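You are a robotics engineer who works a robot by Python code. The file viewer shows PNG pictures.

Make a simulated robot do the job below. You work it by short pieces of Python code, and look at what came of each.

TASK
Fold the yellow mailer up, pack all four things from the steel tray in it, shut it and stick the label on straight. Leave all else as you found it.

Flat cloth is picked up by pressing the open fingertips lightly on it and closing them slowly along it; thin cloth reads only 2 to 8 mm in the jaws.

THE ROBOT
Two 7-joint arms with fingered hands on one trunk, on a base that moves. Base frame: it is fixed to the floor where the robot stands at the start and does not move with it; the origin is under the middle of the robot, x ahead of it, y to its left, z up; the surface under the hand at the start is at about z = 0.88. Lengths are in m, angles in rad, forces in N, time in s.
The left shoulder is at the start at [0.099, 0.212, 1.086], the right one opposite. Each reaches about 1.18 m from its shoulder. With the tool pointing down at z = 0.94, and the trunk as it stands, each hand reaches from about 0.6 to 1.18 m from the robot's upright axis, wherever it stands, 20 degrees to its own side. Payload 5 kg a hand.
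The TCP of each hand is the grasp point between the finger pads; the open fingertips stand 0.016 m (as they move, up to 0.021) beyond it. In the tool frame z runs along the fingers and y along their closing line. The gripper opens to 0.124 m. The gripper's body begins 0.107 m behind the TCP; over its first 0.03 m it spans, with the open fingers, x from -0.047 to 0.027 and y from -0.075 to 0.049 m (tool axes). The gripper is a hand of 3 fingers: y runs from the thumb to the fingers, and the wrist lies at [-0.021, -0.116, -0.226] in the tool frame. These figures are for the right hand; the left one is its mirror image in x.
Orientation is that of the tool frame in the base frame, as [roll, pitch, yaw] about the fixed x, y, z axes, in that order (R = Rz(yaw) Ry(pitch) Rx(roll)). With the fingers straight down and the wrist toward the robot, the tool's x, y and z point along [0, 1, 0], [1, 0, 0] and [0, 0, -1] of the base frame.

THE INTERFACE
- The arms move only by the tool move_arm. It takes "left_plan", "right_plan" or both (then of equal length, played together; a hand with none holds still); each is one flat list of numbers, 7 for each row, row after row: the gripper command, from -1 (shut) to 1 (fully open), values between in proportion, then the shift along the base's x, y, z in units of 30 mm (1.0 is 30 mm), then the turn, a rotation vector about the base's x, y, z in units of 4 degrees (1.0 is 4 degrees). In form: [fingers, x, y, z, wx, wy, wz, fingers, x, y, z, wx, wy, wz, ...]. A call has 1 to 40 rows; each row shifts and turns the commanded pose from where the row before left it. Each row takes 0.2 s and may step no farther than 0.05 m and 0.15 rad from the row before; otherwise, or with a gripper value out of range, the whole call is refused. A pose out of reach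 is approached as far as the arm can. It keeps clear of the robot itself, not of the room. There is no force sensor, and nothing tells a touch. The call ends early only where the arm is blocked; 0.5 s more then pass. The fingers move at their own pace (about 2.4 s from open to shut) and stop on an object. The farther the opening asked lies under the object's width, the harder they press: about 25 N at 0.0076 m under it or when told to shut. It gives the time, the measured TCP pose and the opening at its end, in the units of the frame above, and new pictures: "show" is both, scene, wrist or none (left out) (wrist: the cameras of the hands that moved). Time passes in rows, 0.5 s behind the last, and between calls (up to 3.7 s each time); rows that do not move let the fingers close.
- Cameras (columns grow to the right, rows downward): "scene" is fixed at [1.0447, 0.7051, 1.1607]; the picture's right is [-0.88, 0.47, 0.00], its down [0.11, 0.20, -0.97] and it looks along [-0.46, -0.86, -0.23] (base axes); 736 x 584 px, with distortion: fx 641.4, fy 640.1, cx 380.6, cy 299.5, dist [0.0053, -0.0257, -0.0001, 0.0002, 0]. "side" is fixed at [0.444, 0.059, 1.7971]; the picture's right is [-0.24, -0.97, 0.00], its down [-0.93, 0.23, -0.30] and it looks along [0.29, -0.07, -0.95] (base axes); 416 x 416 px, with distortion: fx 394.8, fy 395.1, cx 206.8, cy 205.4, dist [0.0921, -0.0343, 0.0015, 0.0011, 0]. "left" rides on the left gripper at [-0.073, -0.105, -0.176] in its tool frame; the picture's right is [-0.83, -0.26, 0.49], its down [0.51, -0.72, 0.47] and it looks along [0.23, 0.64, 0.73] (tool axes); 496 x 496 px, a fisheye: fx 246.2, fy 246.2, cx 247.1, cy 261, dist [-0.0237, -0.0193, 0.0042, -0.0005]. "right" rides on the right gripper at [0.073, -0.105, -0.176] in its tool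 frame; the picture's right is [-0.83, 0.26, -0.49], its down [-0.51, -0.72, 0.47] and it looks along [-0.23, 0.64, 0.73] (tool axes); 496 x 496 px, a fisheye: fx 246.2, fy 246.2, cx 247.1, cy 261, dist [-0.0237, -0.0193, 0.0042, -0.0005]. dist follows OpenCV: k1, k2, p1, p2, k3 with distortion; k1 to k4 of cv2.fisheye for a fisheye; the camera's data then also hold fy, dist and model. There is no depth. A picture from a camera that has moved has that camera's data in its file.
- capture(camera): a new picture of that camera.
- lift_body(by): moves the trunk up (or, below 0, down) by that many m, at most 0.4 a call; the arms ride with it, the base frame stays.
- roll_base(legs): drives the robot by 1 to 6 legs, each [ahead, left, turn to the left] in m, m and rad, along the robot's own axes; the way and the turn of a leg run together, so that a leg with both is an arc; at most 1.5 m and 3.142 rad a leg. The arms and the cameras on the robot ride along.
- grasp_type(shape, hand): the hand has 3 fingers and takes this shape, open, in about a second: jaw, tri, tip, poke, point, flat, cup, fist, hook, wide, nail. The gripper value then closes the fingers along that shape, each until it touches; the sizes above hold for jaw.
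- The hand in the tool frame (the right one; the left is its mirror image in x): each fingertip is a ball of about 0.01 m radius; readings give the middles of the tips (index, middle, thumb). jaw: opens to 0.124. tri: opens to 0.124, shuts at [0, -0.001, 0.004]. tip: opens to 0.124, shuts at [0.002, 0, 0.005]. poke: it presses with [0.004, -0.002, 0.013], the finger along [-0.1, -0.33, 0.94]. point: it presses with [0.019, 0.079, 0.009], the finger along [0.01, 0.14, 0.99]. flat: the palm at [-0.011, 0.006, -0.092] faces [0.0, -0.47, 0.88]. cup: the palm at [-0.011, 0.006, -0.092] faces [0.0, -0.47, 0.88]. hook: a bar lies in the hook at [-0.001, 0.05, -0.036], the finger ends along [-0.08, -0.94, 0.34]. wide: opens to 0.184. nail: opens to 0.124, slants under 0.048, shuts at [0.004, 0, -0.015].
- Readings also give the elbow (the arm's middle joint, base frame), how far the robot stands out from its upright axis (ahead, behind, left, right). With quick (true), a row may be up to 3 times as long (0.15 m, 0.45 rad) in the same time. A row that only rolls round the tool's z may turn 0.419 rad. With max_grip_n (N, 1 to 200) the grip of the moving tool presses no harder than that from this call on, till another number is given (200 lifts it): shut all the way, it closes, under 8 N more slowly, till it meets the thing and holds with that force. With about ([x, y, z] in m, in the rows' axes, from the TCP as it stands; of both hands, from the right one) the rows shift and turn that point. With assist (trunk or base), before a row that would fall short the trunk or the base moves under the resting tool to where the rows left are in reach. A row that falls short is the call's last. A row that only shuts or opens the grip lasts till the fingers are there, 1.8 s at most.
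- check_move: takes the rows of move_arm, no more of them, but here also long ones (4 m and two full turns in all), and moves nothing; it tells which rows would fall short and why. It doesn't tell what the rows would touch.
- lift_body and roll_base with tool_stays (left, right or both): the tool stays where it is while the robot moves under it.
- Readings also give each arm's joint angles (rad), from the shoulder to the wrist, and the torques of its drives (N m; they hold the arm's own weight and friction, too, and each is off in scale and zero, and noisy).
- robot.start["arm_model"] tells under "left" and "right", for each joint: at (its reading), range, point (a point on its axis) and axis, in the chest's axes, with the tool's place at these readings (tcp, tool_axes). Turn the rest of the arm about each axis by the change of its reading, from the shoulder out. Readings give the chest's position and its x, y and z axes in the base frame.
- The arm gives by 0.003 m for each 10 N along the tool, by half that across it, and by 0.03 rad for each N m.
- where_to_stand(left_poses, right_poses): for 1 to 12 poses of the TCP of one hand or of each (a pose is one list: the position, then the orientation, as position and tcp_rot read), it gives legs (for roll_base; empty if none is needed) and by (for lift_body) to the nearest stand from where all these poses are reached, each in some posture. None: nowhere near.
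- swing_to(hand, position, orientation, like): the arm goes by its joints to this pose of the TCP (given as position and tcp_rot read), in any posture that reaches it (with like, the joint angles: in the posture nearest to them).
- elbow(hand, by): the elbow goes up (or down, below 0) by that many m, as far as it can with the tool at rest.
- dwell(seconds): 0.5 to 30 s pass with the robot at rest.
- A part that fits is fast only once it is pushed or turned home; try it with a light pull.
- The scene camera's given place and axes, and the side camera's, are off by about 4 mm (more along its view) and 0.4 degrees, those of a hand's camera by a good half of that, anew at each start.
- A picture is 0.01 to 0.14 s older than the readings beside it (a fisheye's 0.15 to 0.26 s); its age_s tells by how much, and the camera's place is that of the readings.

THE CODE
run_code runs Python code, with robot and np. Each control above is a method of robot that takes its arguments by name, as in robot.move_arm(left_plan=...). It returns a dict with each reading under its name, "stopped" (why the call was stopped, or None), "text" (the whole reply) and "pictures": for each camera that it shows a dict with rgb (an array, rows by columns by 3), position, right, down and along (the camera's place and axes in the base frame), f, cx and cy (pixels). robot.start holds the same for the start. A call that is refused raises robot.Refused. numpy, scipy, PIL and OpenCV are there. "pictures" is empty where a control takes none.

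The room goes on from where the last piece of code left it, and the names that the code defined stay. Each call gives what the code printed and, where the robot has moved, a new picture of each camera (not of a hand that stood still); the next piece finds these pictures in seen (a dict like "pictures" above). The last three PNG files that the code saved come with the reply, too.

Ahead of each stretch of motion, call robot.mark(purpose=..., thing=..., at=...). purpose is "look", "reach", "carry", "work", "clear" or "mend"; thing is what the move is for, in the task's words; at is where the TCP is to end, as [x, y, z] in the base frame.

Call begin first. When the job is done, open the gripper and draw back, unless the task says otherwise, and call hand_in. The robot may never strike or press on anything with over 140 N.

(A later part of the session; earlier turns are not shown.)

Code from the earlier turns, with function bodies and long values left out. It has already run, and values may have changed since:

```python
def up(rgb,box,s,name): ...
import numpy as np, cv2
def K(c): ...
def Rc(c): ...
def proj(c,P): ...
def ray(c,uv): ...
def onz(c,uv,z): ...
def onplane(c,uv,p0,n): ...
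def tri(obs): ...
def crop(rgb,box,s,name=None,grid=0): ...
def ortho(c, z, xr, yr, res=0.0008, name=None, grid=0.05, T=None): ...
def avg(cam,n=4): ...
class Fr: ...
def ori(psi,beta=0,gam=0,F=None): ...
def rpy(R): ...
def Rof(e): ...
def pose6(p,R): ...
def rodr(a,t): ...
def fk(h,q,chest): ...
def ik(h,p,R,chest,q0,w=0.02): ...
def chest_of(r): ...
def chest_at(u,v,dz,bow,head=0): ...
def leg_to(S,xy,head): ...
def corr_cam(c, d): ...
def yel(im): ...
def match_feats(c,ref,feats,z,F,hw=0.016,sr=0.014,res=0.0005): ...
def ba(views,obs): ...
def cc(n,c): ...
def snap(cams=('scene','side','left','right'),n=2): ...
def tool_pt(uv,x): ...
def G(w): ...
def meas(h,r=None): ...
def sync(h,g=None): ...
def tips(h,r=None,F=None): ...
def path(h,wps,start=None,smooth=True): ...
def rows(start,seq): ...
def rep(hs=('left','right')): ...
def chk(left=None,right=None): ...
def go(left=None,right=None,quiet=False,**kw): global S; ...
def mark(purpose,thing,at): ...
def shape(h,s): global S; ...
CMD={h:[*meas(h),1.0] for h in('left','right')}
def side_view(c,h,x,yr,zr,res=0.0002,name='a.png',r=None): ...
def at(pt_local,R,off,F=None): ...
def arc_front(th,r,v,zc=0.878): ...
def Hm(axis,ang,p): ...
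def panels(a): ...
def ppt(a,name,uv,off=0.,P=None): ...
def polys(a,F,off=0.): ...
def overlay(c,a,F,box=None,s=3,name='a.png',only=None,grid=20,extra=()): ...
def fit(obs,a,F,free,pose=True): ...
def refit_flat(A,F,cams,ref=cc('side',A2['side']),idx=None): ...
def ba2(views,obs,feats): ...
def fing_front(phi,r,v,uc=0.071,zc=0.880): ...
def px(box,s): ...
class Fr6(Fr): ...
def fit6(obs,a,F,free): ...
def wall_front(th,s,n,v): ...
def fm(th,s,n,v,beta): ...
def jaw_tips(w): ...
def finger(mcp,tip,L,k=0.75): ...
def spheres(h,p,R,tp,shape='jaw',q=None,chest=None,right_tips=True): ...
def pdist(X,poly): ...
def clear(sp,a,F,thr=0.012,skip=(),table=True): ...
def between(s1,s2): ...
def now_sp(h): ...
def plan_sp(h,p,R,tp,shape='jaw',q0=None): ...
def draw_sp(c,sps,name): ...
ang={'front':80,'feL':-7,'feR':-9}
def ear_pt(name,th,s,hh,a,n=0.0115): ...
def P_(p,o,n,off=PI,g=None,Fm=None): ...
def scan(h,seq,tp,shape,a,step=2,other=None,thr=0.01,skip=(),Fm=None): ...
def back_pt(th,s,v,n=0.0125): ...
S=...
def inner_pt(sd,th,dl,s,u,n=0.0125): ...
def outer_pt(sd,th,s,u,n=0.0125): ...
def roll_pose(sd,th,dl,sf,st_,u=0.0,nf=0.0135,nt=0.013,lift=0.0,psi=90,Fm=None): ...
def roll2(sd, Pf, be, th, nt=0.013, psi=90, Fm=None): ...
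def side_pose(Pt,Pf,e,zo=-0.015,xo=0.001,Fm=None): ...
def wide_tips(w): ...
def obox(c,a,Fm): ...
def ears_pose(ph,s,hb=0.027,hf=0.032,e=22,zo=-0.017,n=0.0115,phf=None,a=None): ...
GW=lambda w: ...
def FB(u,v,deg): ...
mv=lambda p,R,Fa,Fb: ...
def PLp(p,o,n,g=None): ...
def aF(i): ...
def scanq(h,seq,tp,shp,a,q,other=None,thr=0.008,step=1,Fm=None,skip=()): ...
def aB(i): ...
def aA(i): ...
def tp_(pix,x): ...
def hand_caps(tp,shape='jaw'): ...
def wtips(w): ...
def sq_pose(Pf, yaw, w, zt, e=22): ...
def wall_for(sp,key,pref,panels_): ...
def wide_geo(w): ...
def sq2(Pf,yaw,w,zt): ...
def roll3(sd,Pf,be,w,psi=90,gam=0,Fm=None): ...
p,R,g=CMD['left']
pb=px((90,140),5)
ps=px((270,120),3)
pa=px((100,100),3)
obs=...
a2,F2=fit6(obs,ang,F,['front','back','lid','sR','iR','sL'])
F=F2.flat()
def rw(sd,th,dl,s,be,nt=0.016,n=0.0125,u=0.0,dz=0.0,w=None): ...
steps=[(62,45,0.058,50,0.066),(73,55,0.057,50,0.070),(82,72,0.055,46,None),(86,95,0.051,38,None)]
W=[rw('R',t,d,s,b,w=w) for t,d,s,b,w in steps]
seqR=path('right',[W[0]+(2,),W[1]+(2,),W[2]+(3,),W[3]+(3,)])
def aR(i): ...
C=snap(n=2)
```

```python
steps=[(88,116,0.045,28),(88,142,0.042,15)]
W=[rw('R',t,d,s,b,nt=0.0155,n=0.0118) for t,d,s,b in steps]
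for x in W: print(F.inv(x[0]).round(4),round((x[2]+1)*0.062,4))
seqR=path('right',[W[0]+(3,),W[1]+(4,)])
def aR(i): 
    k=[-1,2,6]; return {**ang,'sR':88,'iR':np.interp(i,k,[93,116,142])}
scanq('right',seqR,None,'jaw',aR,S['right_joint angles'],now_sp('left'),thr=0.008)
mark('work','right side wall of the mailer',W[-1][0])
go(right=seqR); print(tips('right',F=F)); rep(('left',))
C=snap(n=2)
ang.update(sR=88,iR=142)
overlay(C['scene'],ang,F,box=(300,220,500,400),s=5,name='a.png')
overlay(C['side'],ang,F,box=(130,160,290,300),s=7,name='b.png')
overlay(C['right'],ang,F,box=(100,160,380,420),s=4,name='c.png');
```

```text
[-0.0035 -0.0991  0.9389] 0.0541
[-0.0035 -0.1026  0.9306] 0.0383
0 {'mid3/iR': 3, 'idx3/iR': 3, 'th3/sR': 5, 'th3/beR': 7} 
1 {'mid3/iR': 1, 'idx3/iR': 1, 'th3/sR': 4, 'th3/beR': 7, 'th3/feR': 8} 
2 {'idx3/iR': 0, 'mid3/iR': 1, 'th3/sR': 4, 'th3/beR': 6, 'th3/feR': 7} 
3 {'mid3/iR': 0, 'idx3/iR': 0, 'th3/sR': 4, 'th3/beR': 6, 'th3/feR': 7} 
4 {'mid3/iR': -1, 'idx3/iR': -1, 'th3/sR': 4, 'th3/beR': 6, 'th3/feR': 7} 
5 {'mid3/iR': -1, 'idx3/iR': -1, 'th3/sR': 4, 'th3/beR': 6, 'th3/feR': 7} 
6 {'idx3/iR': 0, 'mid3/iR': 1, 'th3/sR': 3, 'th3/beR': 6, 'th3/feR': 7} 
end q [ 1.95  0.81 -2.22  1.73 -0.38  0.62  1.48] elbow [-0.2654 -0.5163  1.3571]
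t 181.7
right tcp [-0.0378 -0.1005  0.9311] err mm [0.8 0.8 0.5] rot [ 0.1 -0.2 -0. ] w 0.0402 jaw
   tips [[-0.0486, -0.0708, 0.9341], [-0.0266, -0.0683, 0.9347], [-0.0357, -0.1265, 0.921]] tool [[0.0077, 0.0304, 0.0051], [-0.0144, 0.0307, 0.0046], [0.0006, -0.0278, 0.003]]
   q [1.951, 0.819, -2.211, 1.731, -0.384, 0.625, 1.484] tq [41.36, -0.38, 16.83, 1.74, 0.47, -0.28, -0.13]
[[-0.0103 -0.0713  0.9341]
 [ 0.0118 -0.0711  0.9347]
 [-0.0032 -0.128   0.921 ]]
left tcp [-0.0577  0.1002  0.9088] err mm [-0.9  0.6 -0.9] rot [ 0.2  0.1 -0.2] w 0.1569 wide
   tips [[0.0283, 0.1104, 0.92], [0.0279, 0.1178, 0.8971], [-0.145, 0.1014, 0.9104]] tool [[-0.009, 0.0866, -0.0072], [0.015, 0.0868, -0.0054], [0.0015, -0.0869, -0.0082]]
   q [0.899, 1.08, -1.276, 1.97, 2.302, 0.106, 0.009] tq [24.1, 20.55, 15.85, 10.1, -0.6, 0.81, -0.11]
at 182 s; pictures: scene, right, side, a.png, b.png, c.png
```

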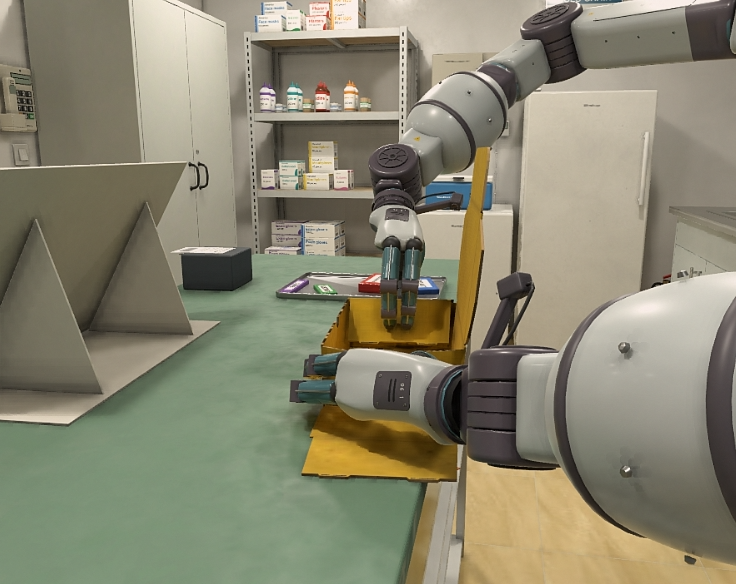

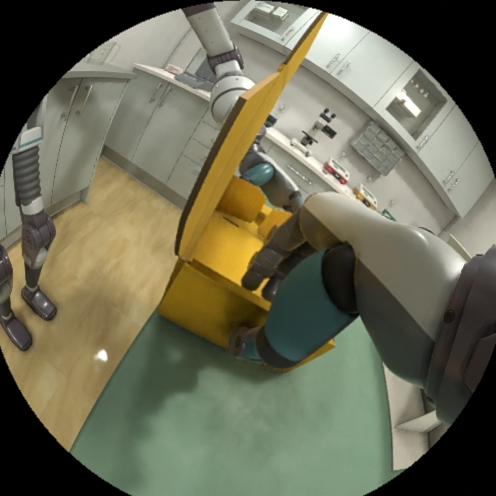

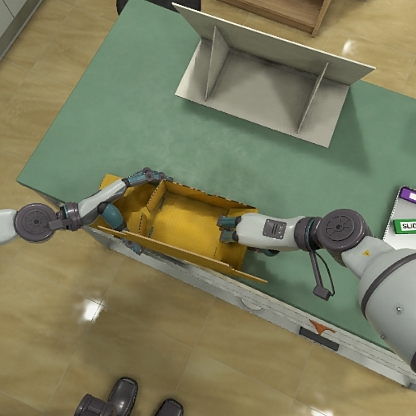

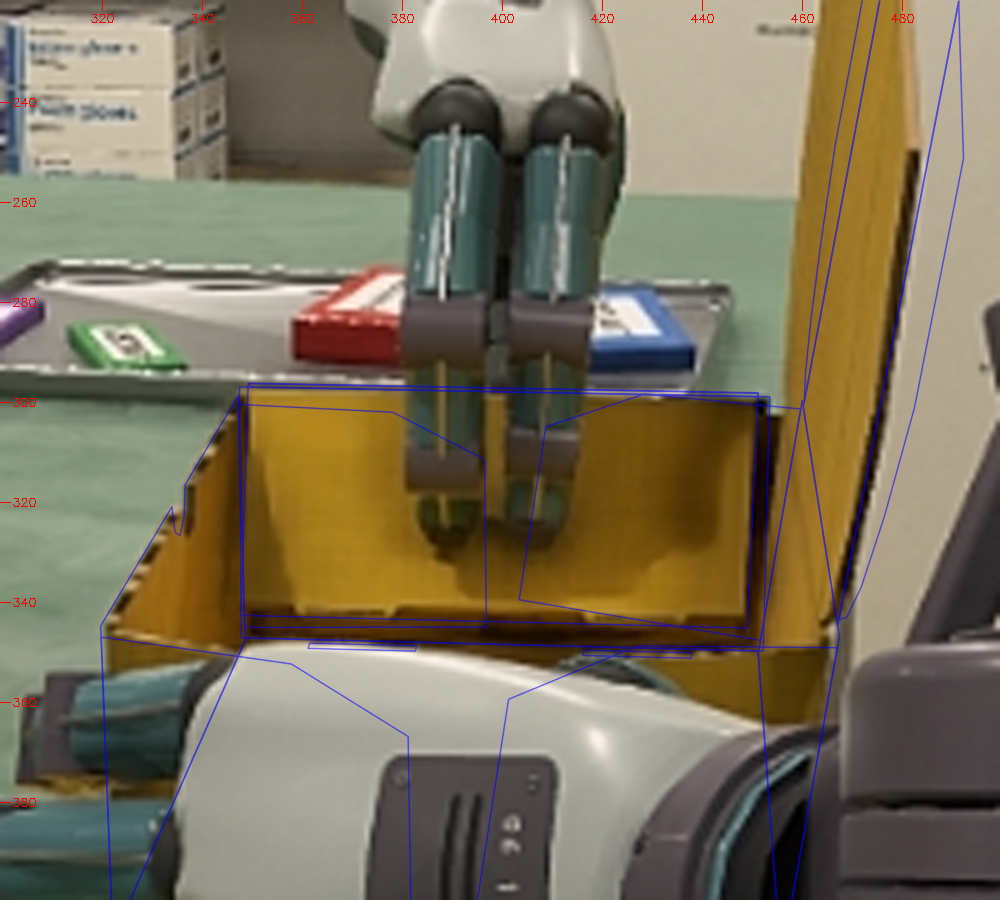

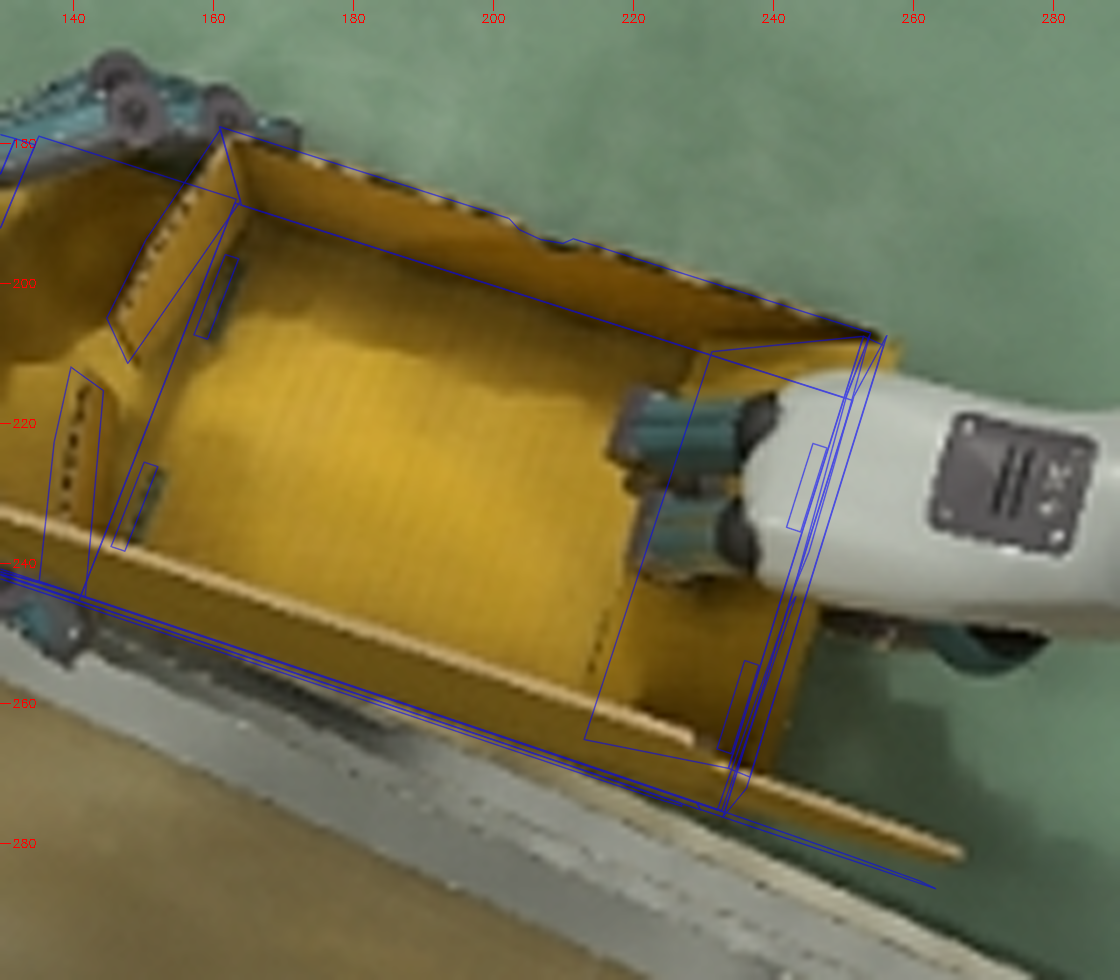

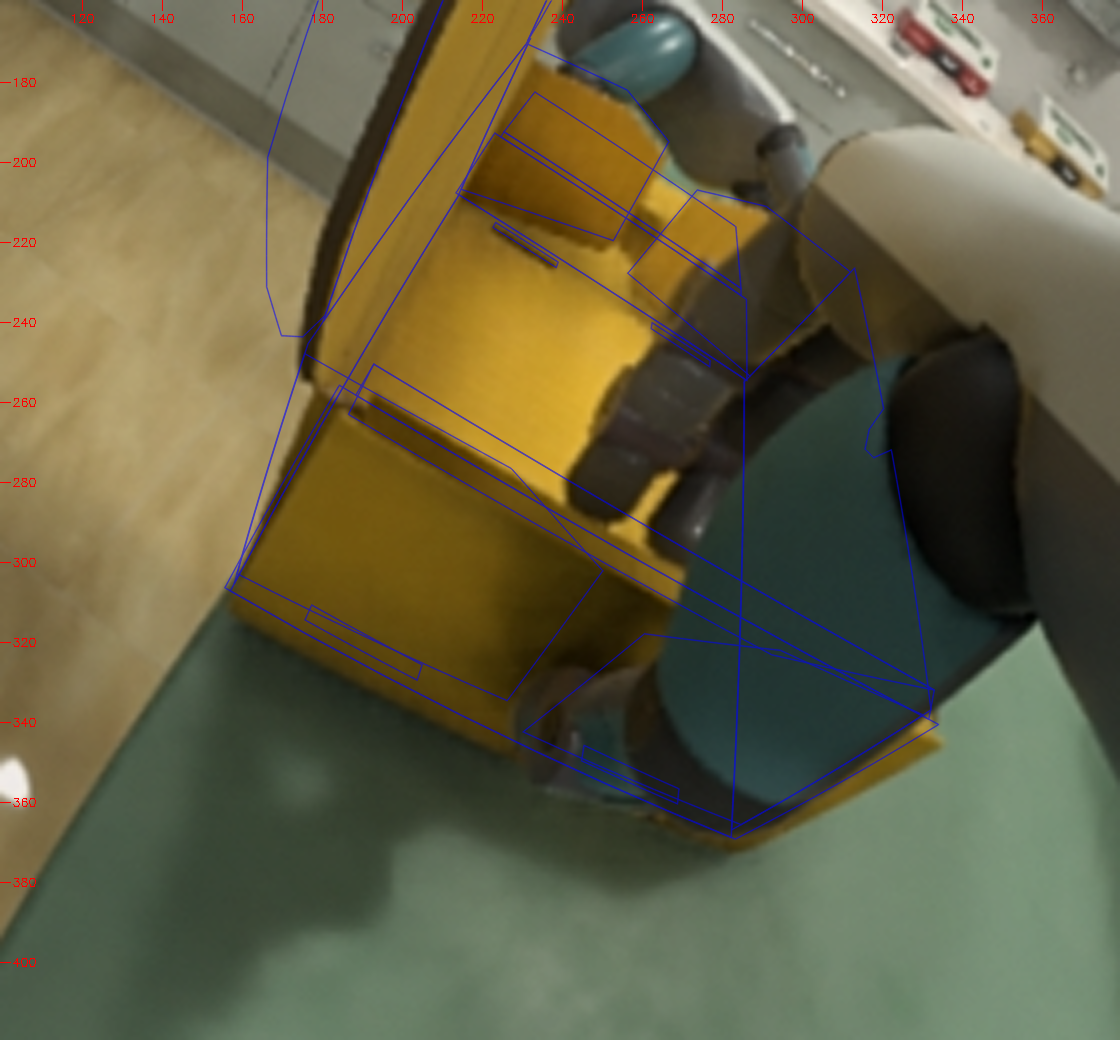

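```python
F=Fr(*(F([0,-0.0028,0])[:2]),F.deg)
Pf=inner_pt('R',88.5,160,0.042,0,0.0115); print(Pf)
W=rw('R',88.5,160,0.042,6,nt=0.0118,n=0.0115); print(F.inv(W[0]),(W[2]+1)*0.062)
go(right=path('right',[W+(4,)]),max_grip_n=30); print(tips('right',F=F)); rep(('left',))
C=snap(n=2)
ang.update(sR=88.5,iR=160,back=85)
overlay(C['scene'],ang,F,box=(300,220,500,400),s=5,name='a.png')
overlay(C['side'],ang,F,box=(130,160,290,300),s=7,name='b.png')
overlay(C['right'],ang,F,box=(100,160,380,420),s=4,name='c.png');
```

```text
[ 0.     -0.082   0.9221]
[-0.0035 -0.1043  0.9246] 0.0234945310963787
t 183.2
right tcp [-0.038  -0.1061  0.9256] err mm [ 0.1 -0.3  1. ] rot [-0.1 -0.1 -0.1] w 0.0301 jaw
   tips [[-0.0486, -0.0844, 0.9231], [-0.0255, -0.0802, 0.9239], [-0.0372, -0.1263, 0.9222]] tool [[0.0083, 0.0222, 0.0048], [-0.0151, 0.0242, 0.0042], [0.0012, -0.0204, 0.0013]]
   q [2.037, 0.754, -2.297, 1.761, -0.56, 0.572, 1.689] tq [42.13, -1.92, 18.25, 0.45, 0.89, -0.75, -0.09]
[[-0.0117 -0.0821  0.9231]
 [ 0.0117 -0.0802  0.9239]
 [-0.0047 -0.1248  0.9222]]
left tcp [-0.0576  0.1     0.9089] err mm [-0.7  0.4 -0.8] rot [ 0.2  0.1 -0.2] w 0.1579 wide
   tips [[0.0284, 0.1102, 0.9201], [0.0281, 0.1176, 0.8972], [-0.1465, 0.1005, 0.9113]] tool [[-0.009, 0.0866, -0.0072], [0.015, 0.0868, -0.0054], [0.0005, -0.0886, -0.008]]
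   q [0.899, 1.08, -1.278, 1.969, 2.295, 0.106, 0.017] tq [24.12, 21.43, 14.98, 10.3, -0.36, 0.78, 0.03]
at 184 s; pictures: scene, right, side, a.png, b.png, c.png
```

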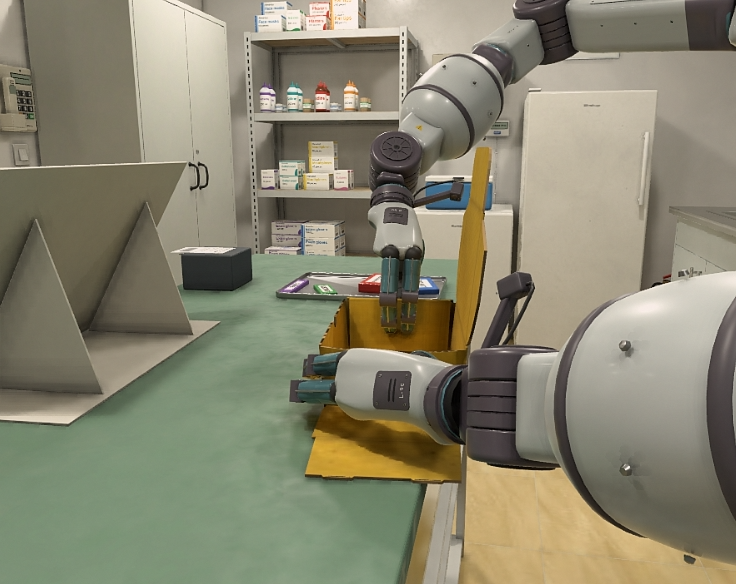

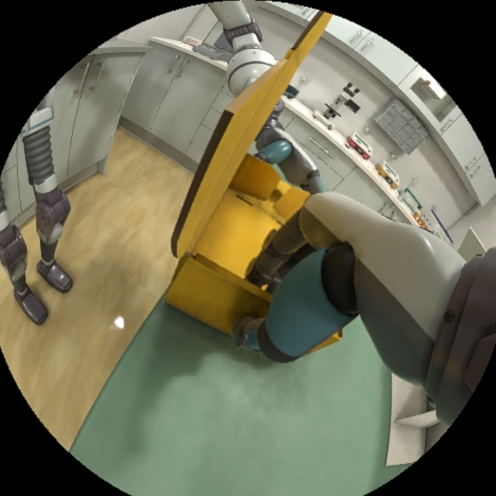

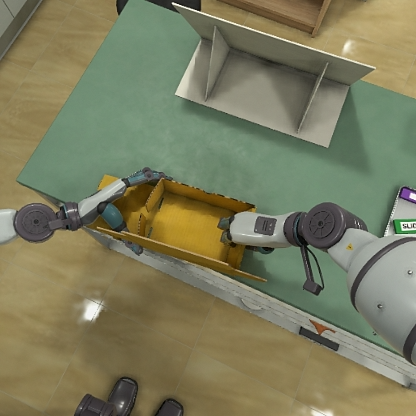

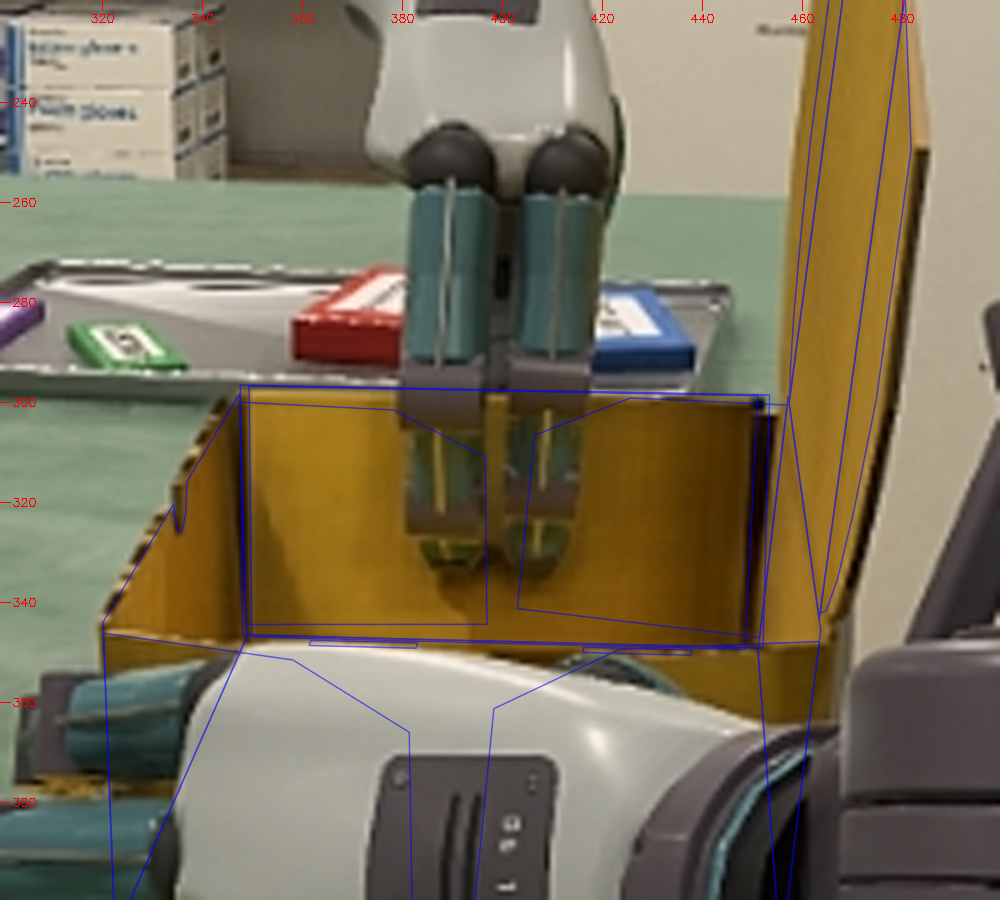

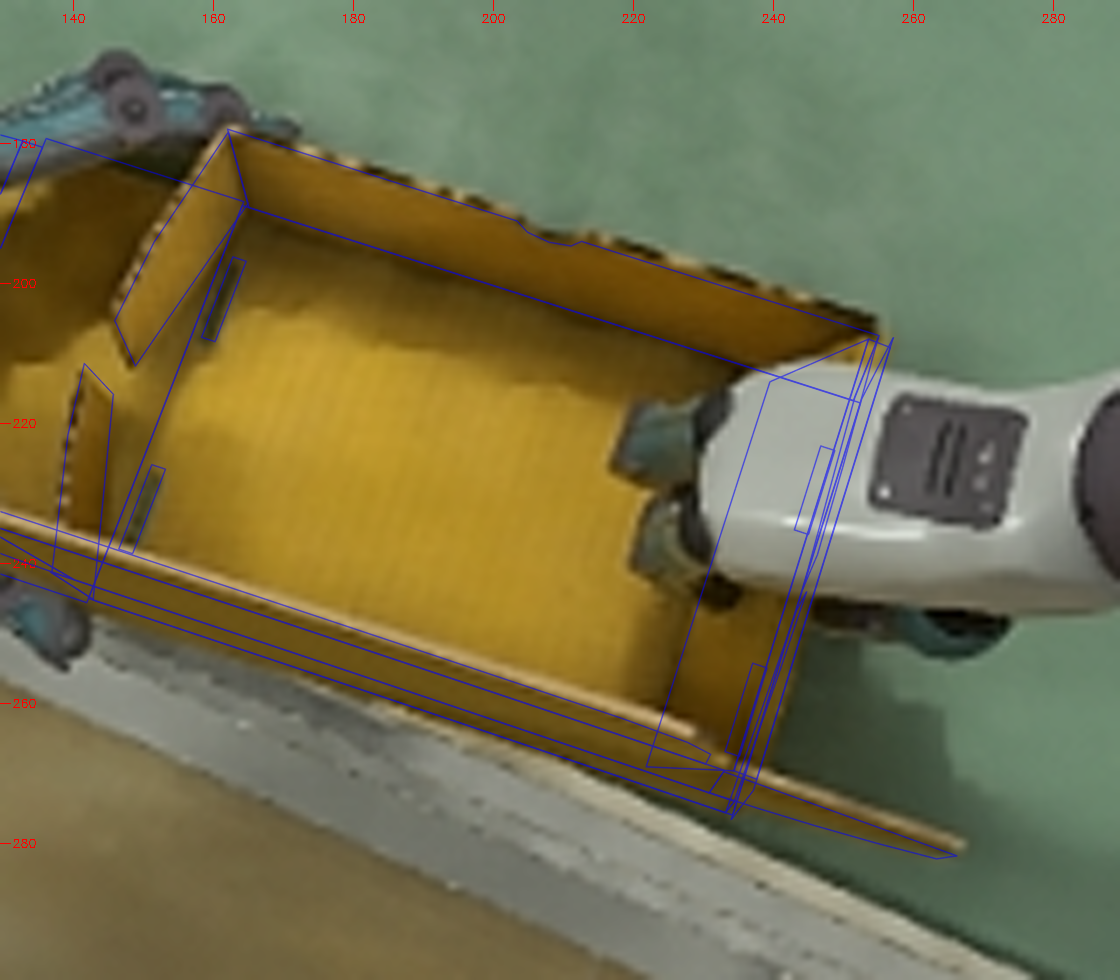

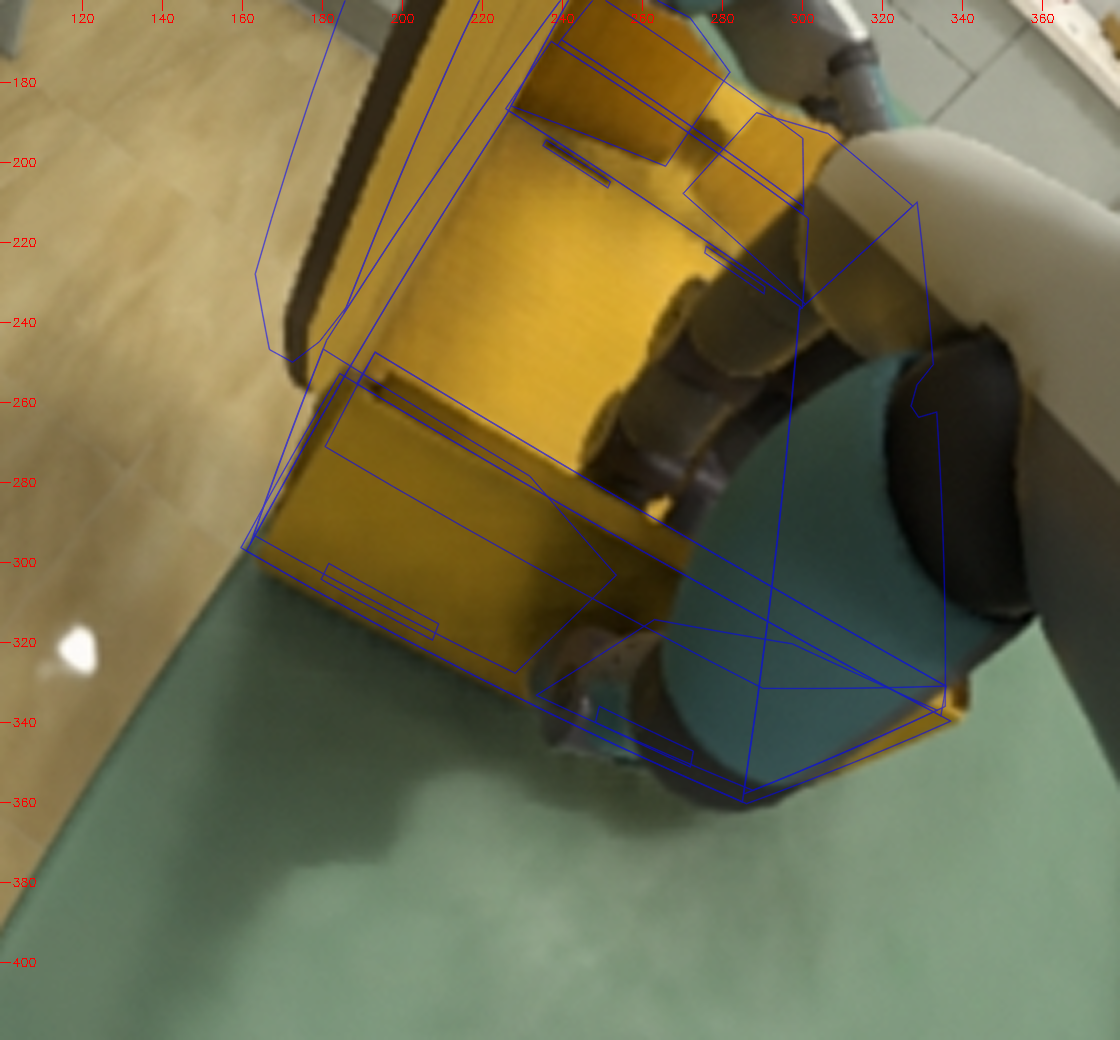

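```python
R=ori(90.5,0,0,F=F); p=F([-0.003,-0.1098,0.9222])
go(right=path('right',[(p,R,G(0.007),4),(p,R,-1,1)])); print(tips('right',F=F)); rep(('left',))
C=snap(n=2)
ang.update(sR=90,iR=180)
overlay(C['scene'],ang,F,box=(300,220,500,400),s=5,name='a.png')
overlay(C['side'],ang,F,box=(130,160,290,300),s=7,name='b.png')
crop(C['left']['rgb'],(280,240,400,370),8,'c.png',10);
```

```text
t 185.3
right tcp [-0.0366 -0.1107  0.9247] err mm [0.5 0.5 2.5] rot [ 0.3 -0.3 -0.2] w 0.0188 jaw
   tips [[-0.0471, -0.095, 0.9205], [-0.0238, -0.0914, 0.9214], [-0.0365, -0.1273, 0.9211]] tool [[0.0088, 0.0167, 0.0042], [-0.0147, 0.0178, 0.0035], [0.0017, -0.0166, 0.0035]]
   q [2.049, 0.733, -2.288, 1.775, -0.752, 0.586, 1.876] tq [40.28, 0.02, 15.71, -0.73, -0.02, -0.52, -0.07]
[[-0.0113 -0.0927  0.9205]
 [ 0.0122 -0.0915  0.9214]
 [-0.004  -0.126   0.9211]]
left tcp [-0.0578  0.1001  0.9088] err mm [-0.9  0.5 -0.9] rot [ 0.2  0.1 -0.2] w 0.1585 wide
   tips [[0.029, 0.1112, 0.9206], [0.0279, 0.1177, 0.8971], [-0.1467, 0.1006, 0.9112]] tool [[-0.0092, 0.0874, -0.0082], [0.015, 0.0868, -0.0054], [0.0005, -0.0886, -0.008]]
   q [0.897, 1.079, -1.278, 1.967, 2.293, 0.105, 0.017] tq [23.67, 20.45, 15.04, 9.77, -0.33, 0.79, 0.09]
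at 185 s; pictures: scene, right, side, a.png, b.png, c.png
```

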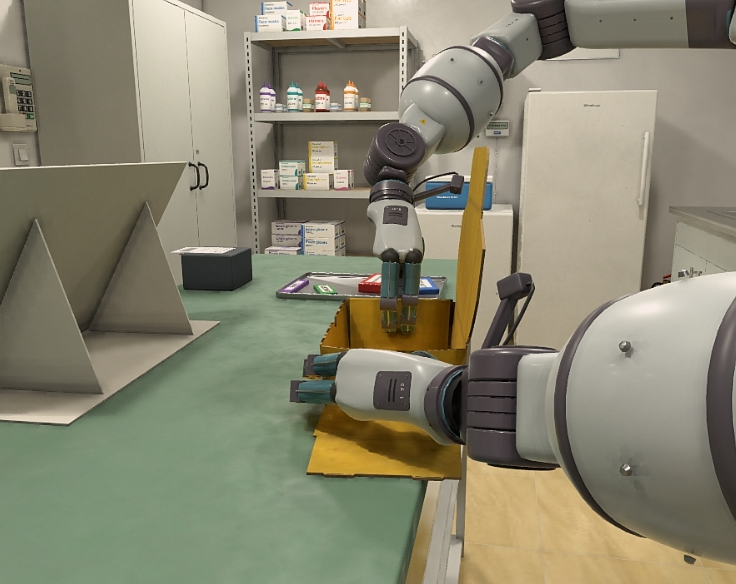

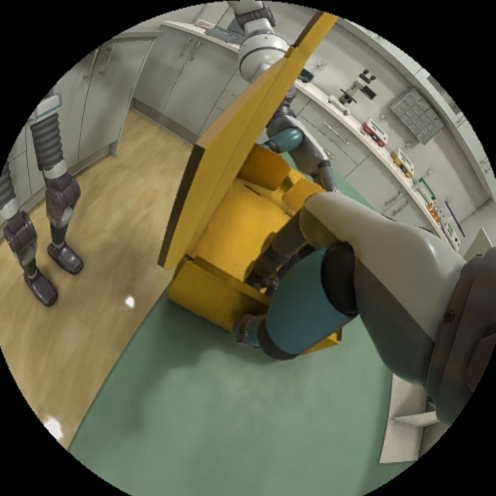

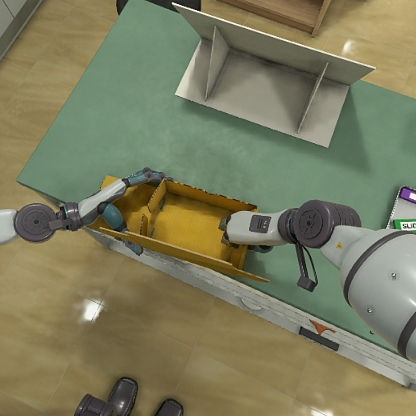

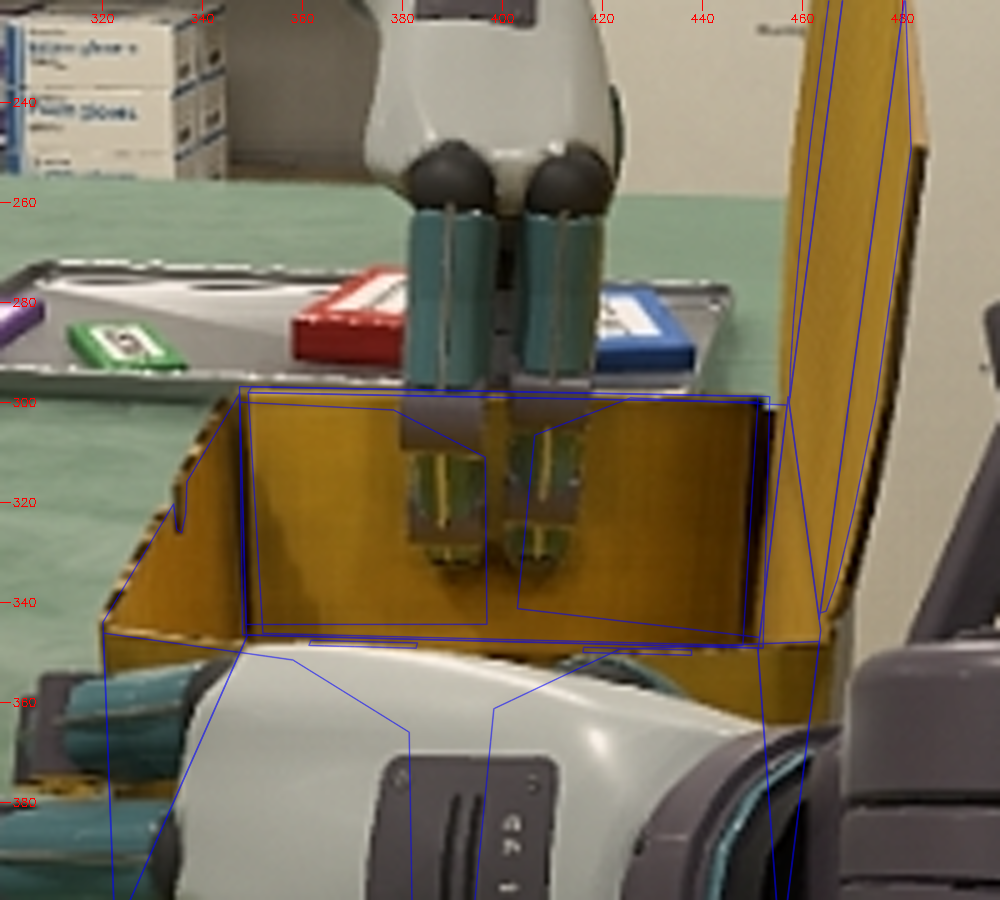

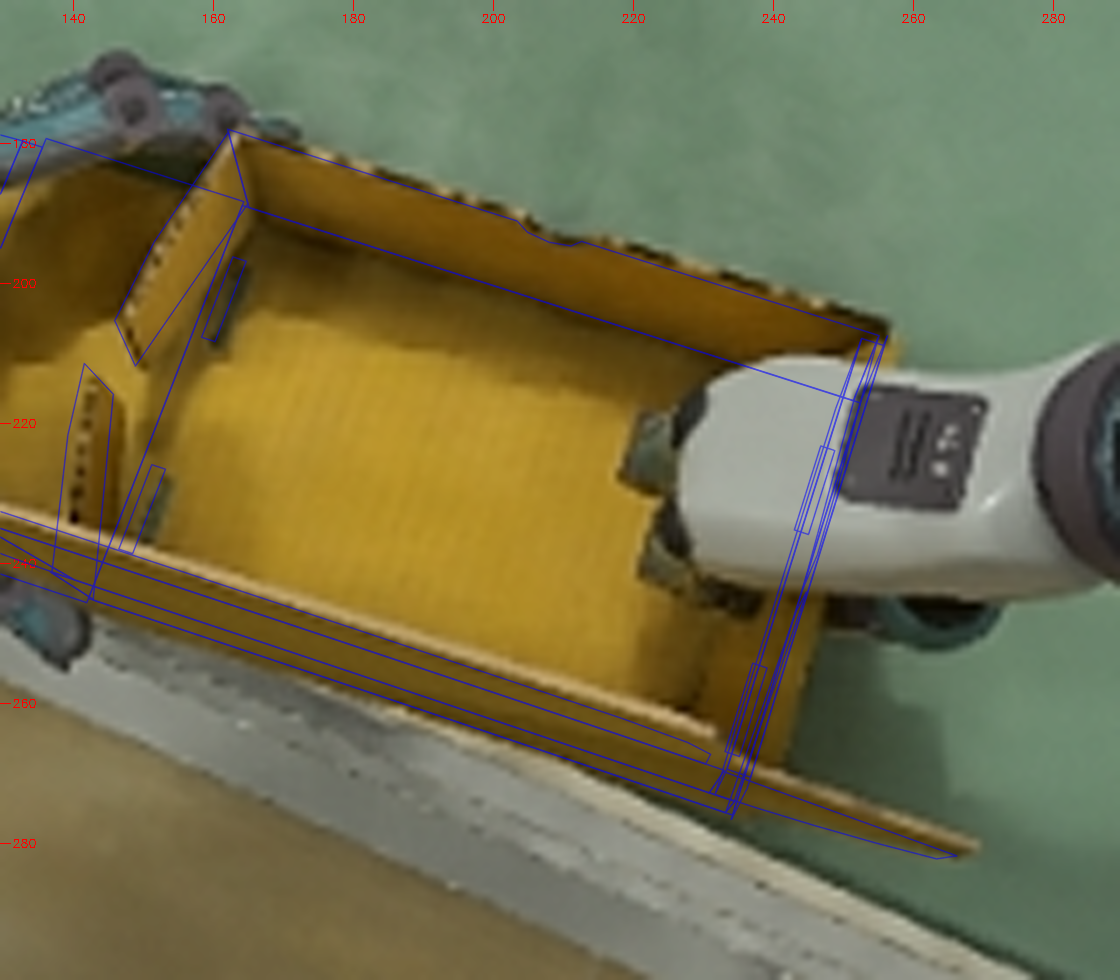

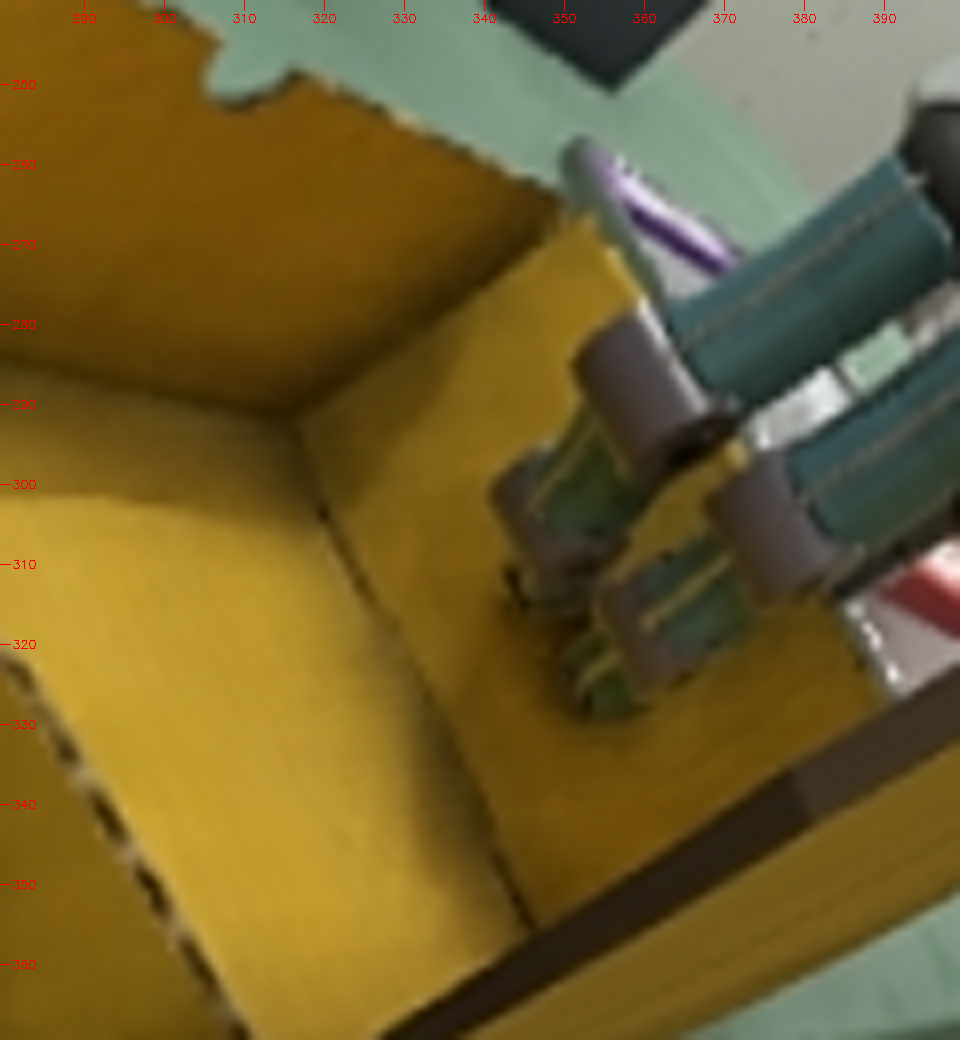

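```python
R=ori(91,2.5,0,F=F); p=F([-0.002,-0.1103,0.9245])
go(right=path('right',[(p,R,-1,2),(p,R,-1,2)])); print(tips('right',F=F))
C=snap(n=2)
overlay(C['side'],ang,F,box=(130,160,290,300),s=7,name='b.png')
crop(C['left']['rgb'],(280,240,400,370),8,'c.png',10);
```

```text
t 186.6
right tcp [-0.0356 -0.1125  0.9249] err mm [ 0.4 -0.9  0.4] rot [-0.1 -0.1  0. ] w 0.0159 jaw
   tips [[-0.0465, -0.0977, 0.9214], [-0.0219, -0.0933, 0.9216], [-0.0353, -0.129, 0.9207]] tool [[0.009, 0.0158, 0.0042], [-0.0159, 0.0172, 0.0041], [0.0017, -0.0166, 0.0035]]
   q [2.018, 0.757, -2.25, 1.761, -0.723, 0.614, 1.822] tq [42.12, -0.49, 18.2, 0.19, 0.71, -0.83, -0.18]
[[-0.011  -0.0955  0.9214]
 [ 0.0139 -0.0936  0.9216]
 [-0.0031 -0.1277  0.9207]]
at 188 s; pictures: scene, right, side, b.png, c.png
```

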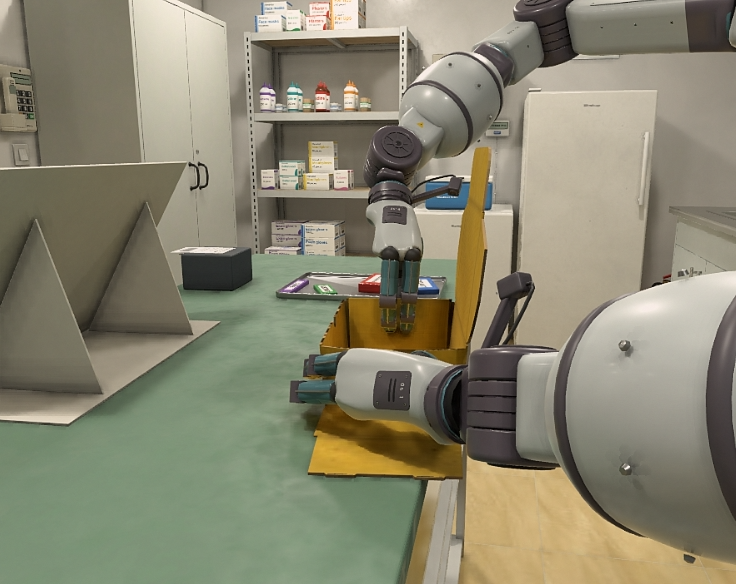

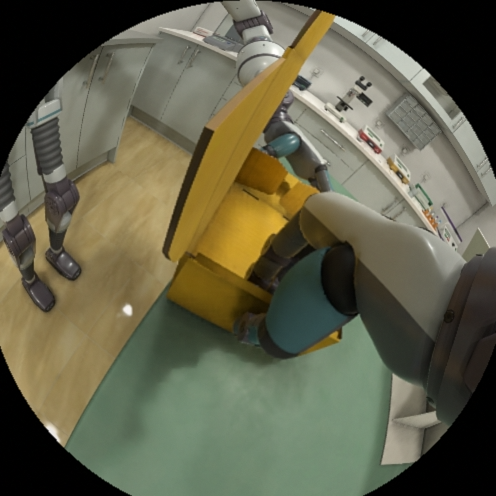

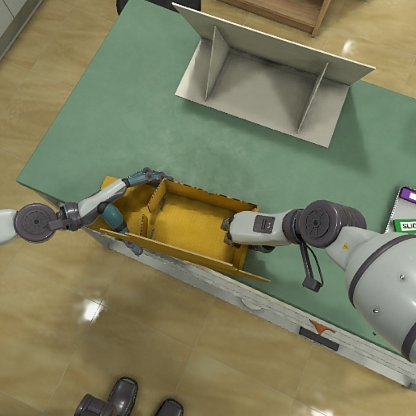

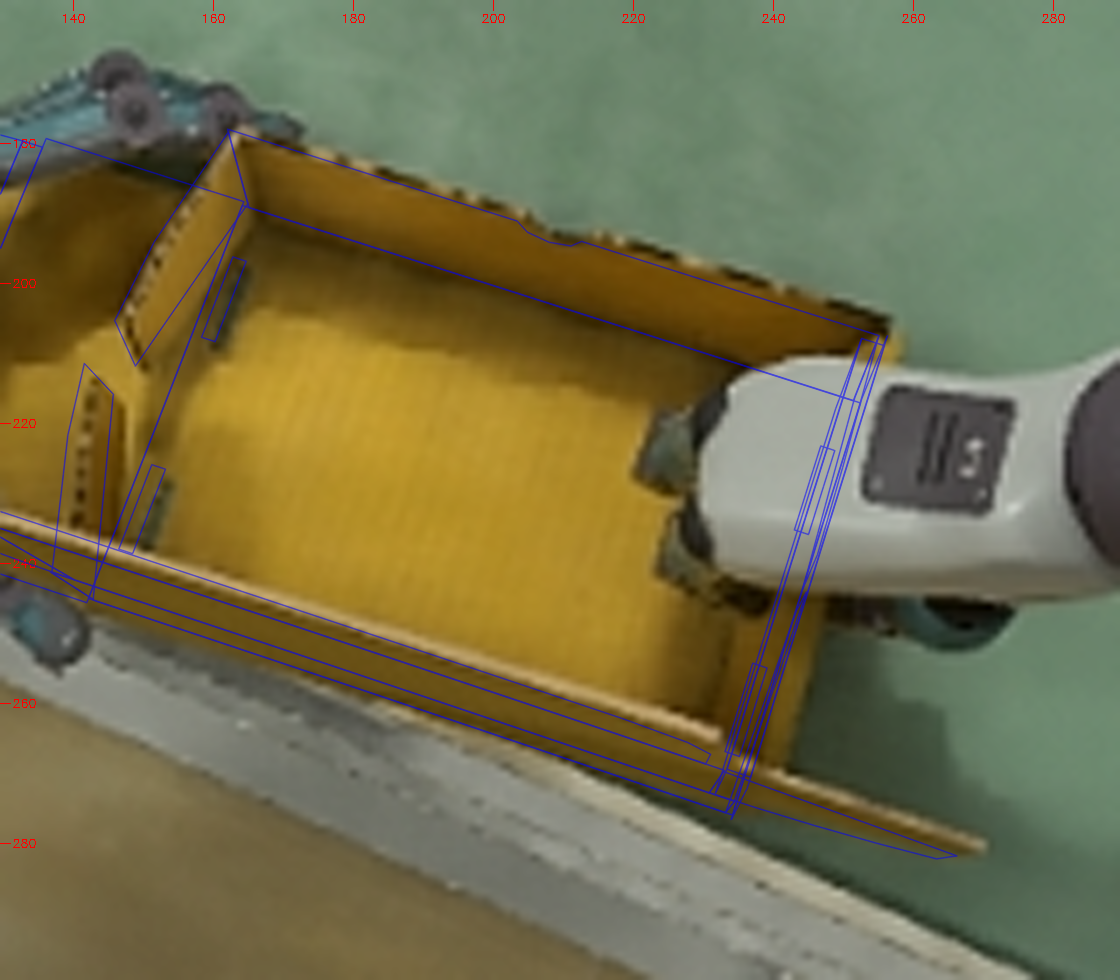

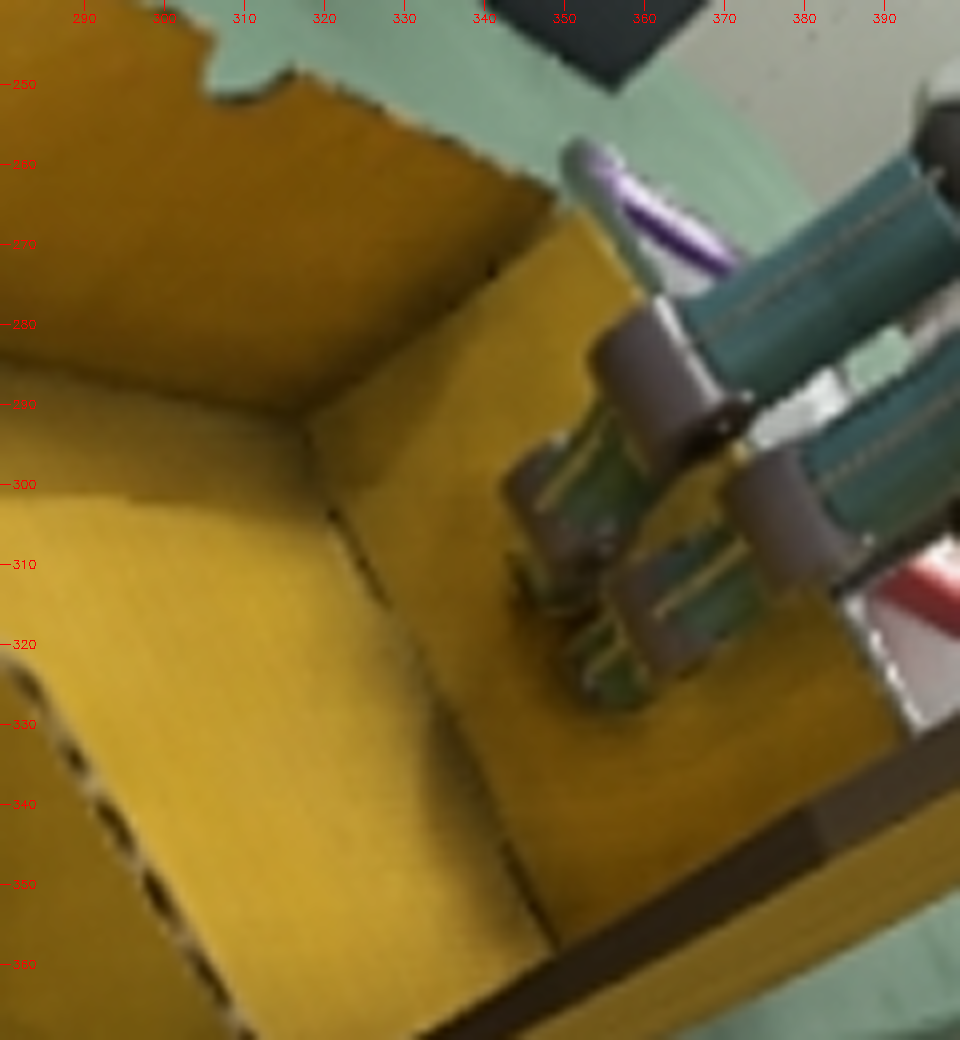

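```python
C=snap(n=4)
crop(C['side']['rgb'],(140,170,280,290),8,'a.png',10)
crop(C['left']['rgb'],(190,190,400,400),5,'b.png',10)
crop(C['right']['rgb'],(150,160,360,370),5,'c.png',10);
```

```text
at 189 s; pictures: a.png, b.png, c.png
```

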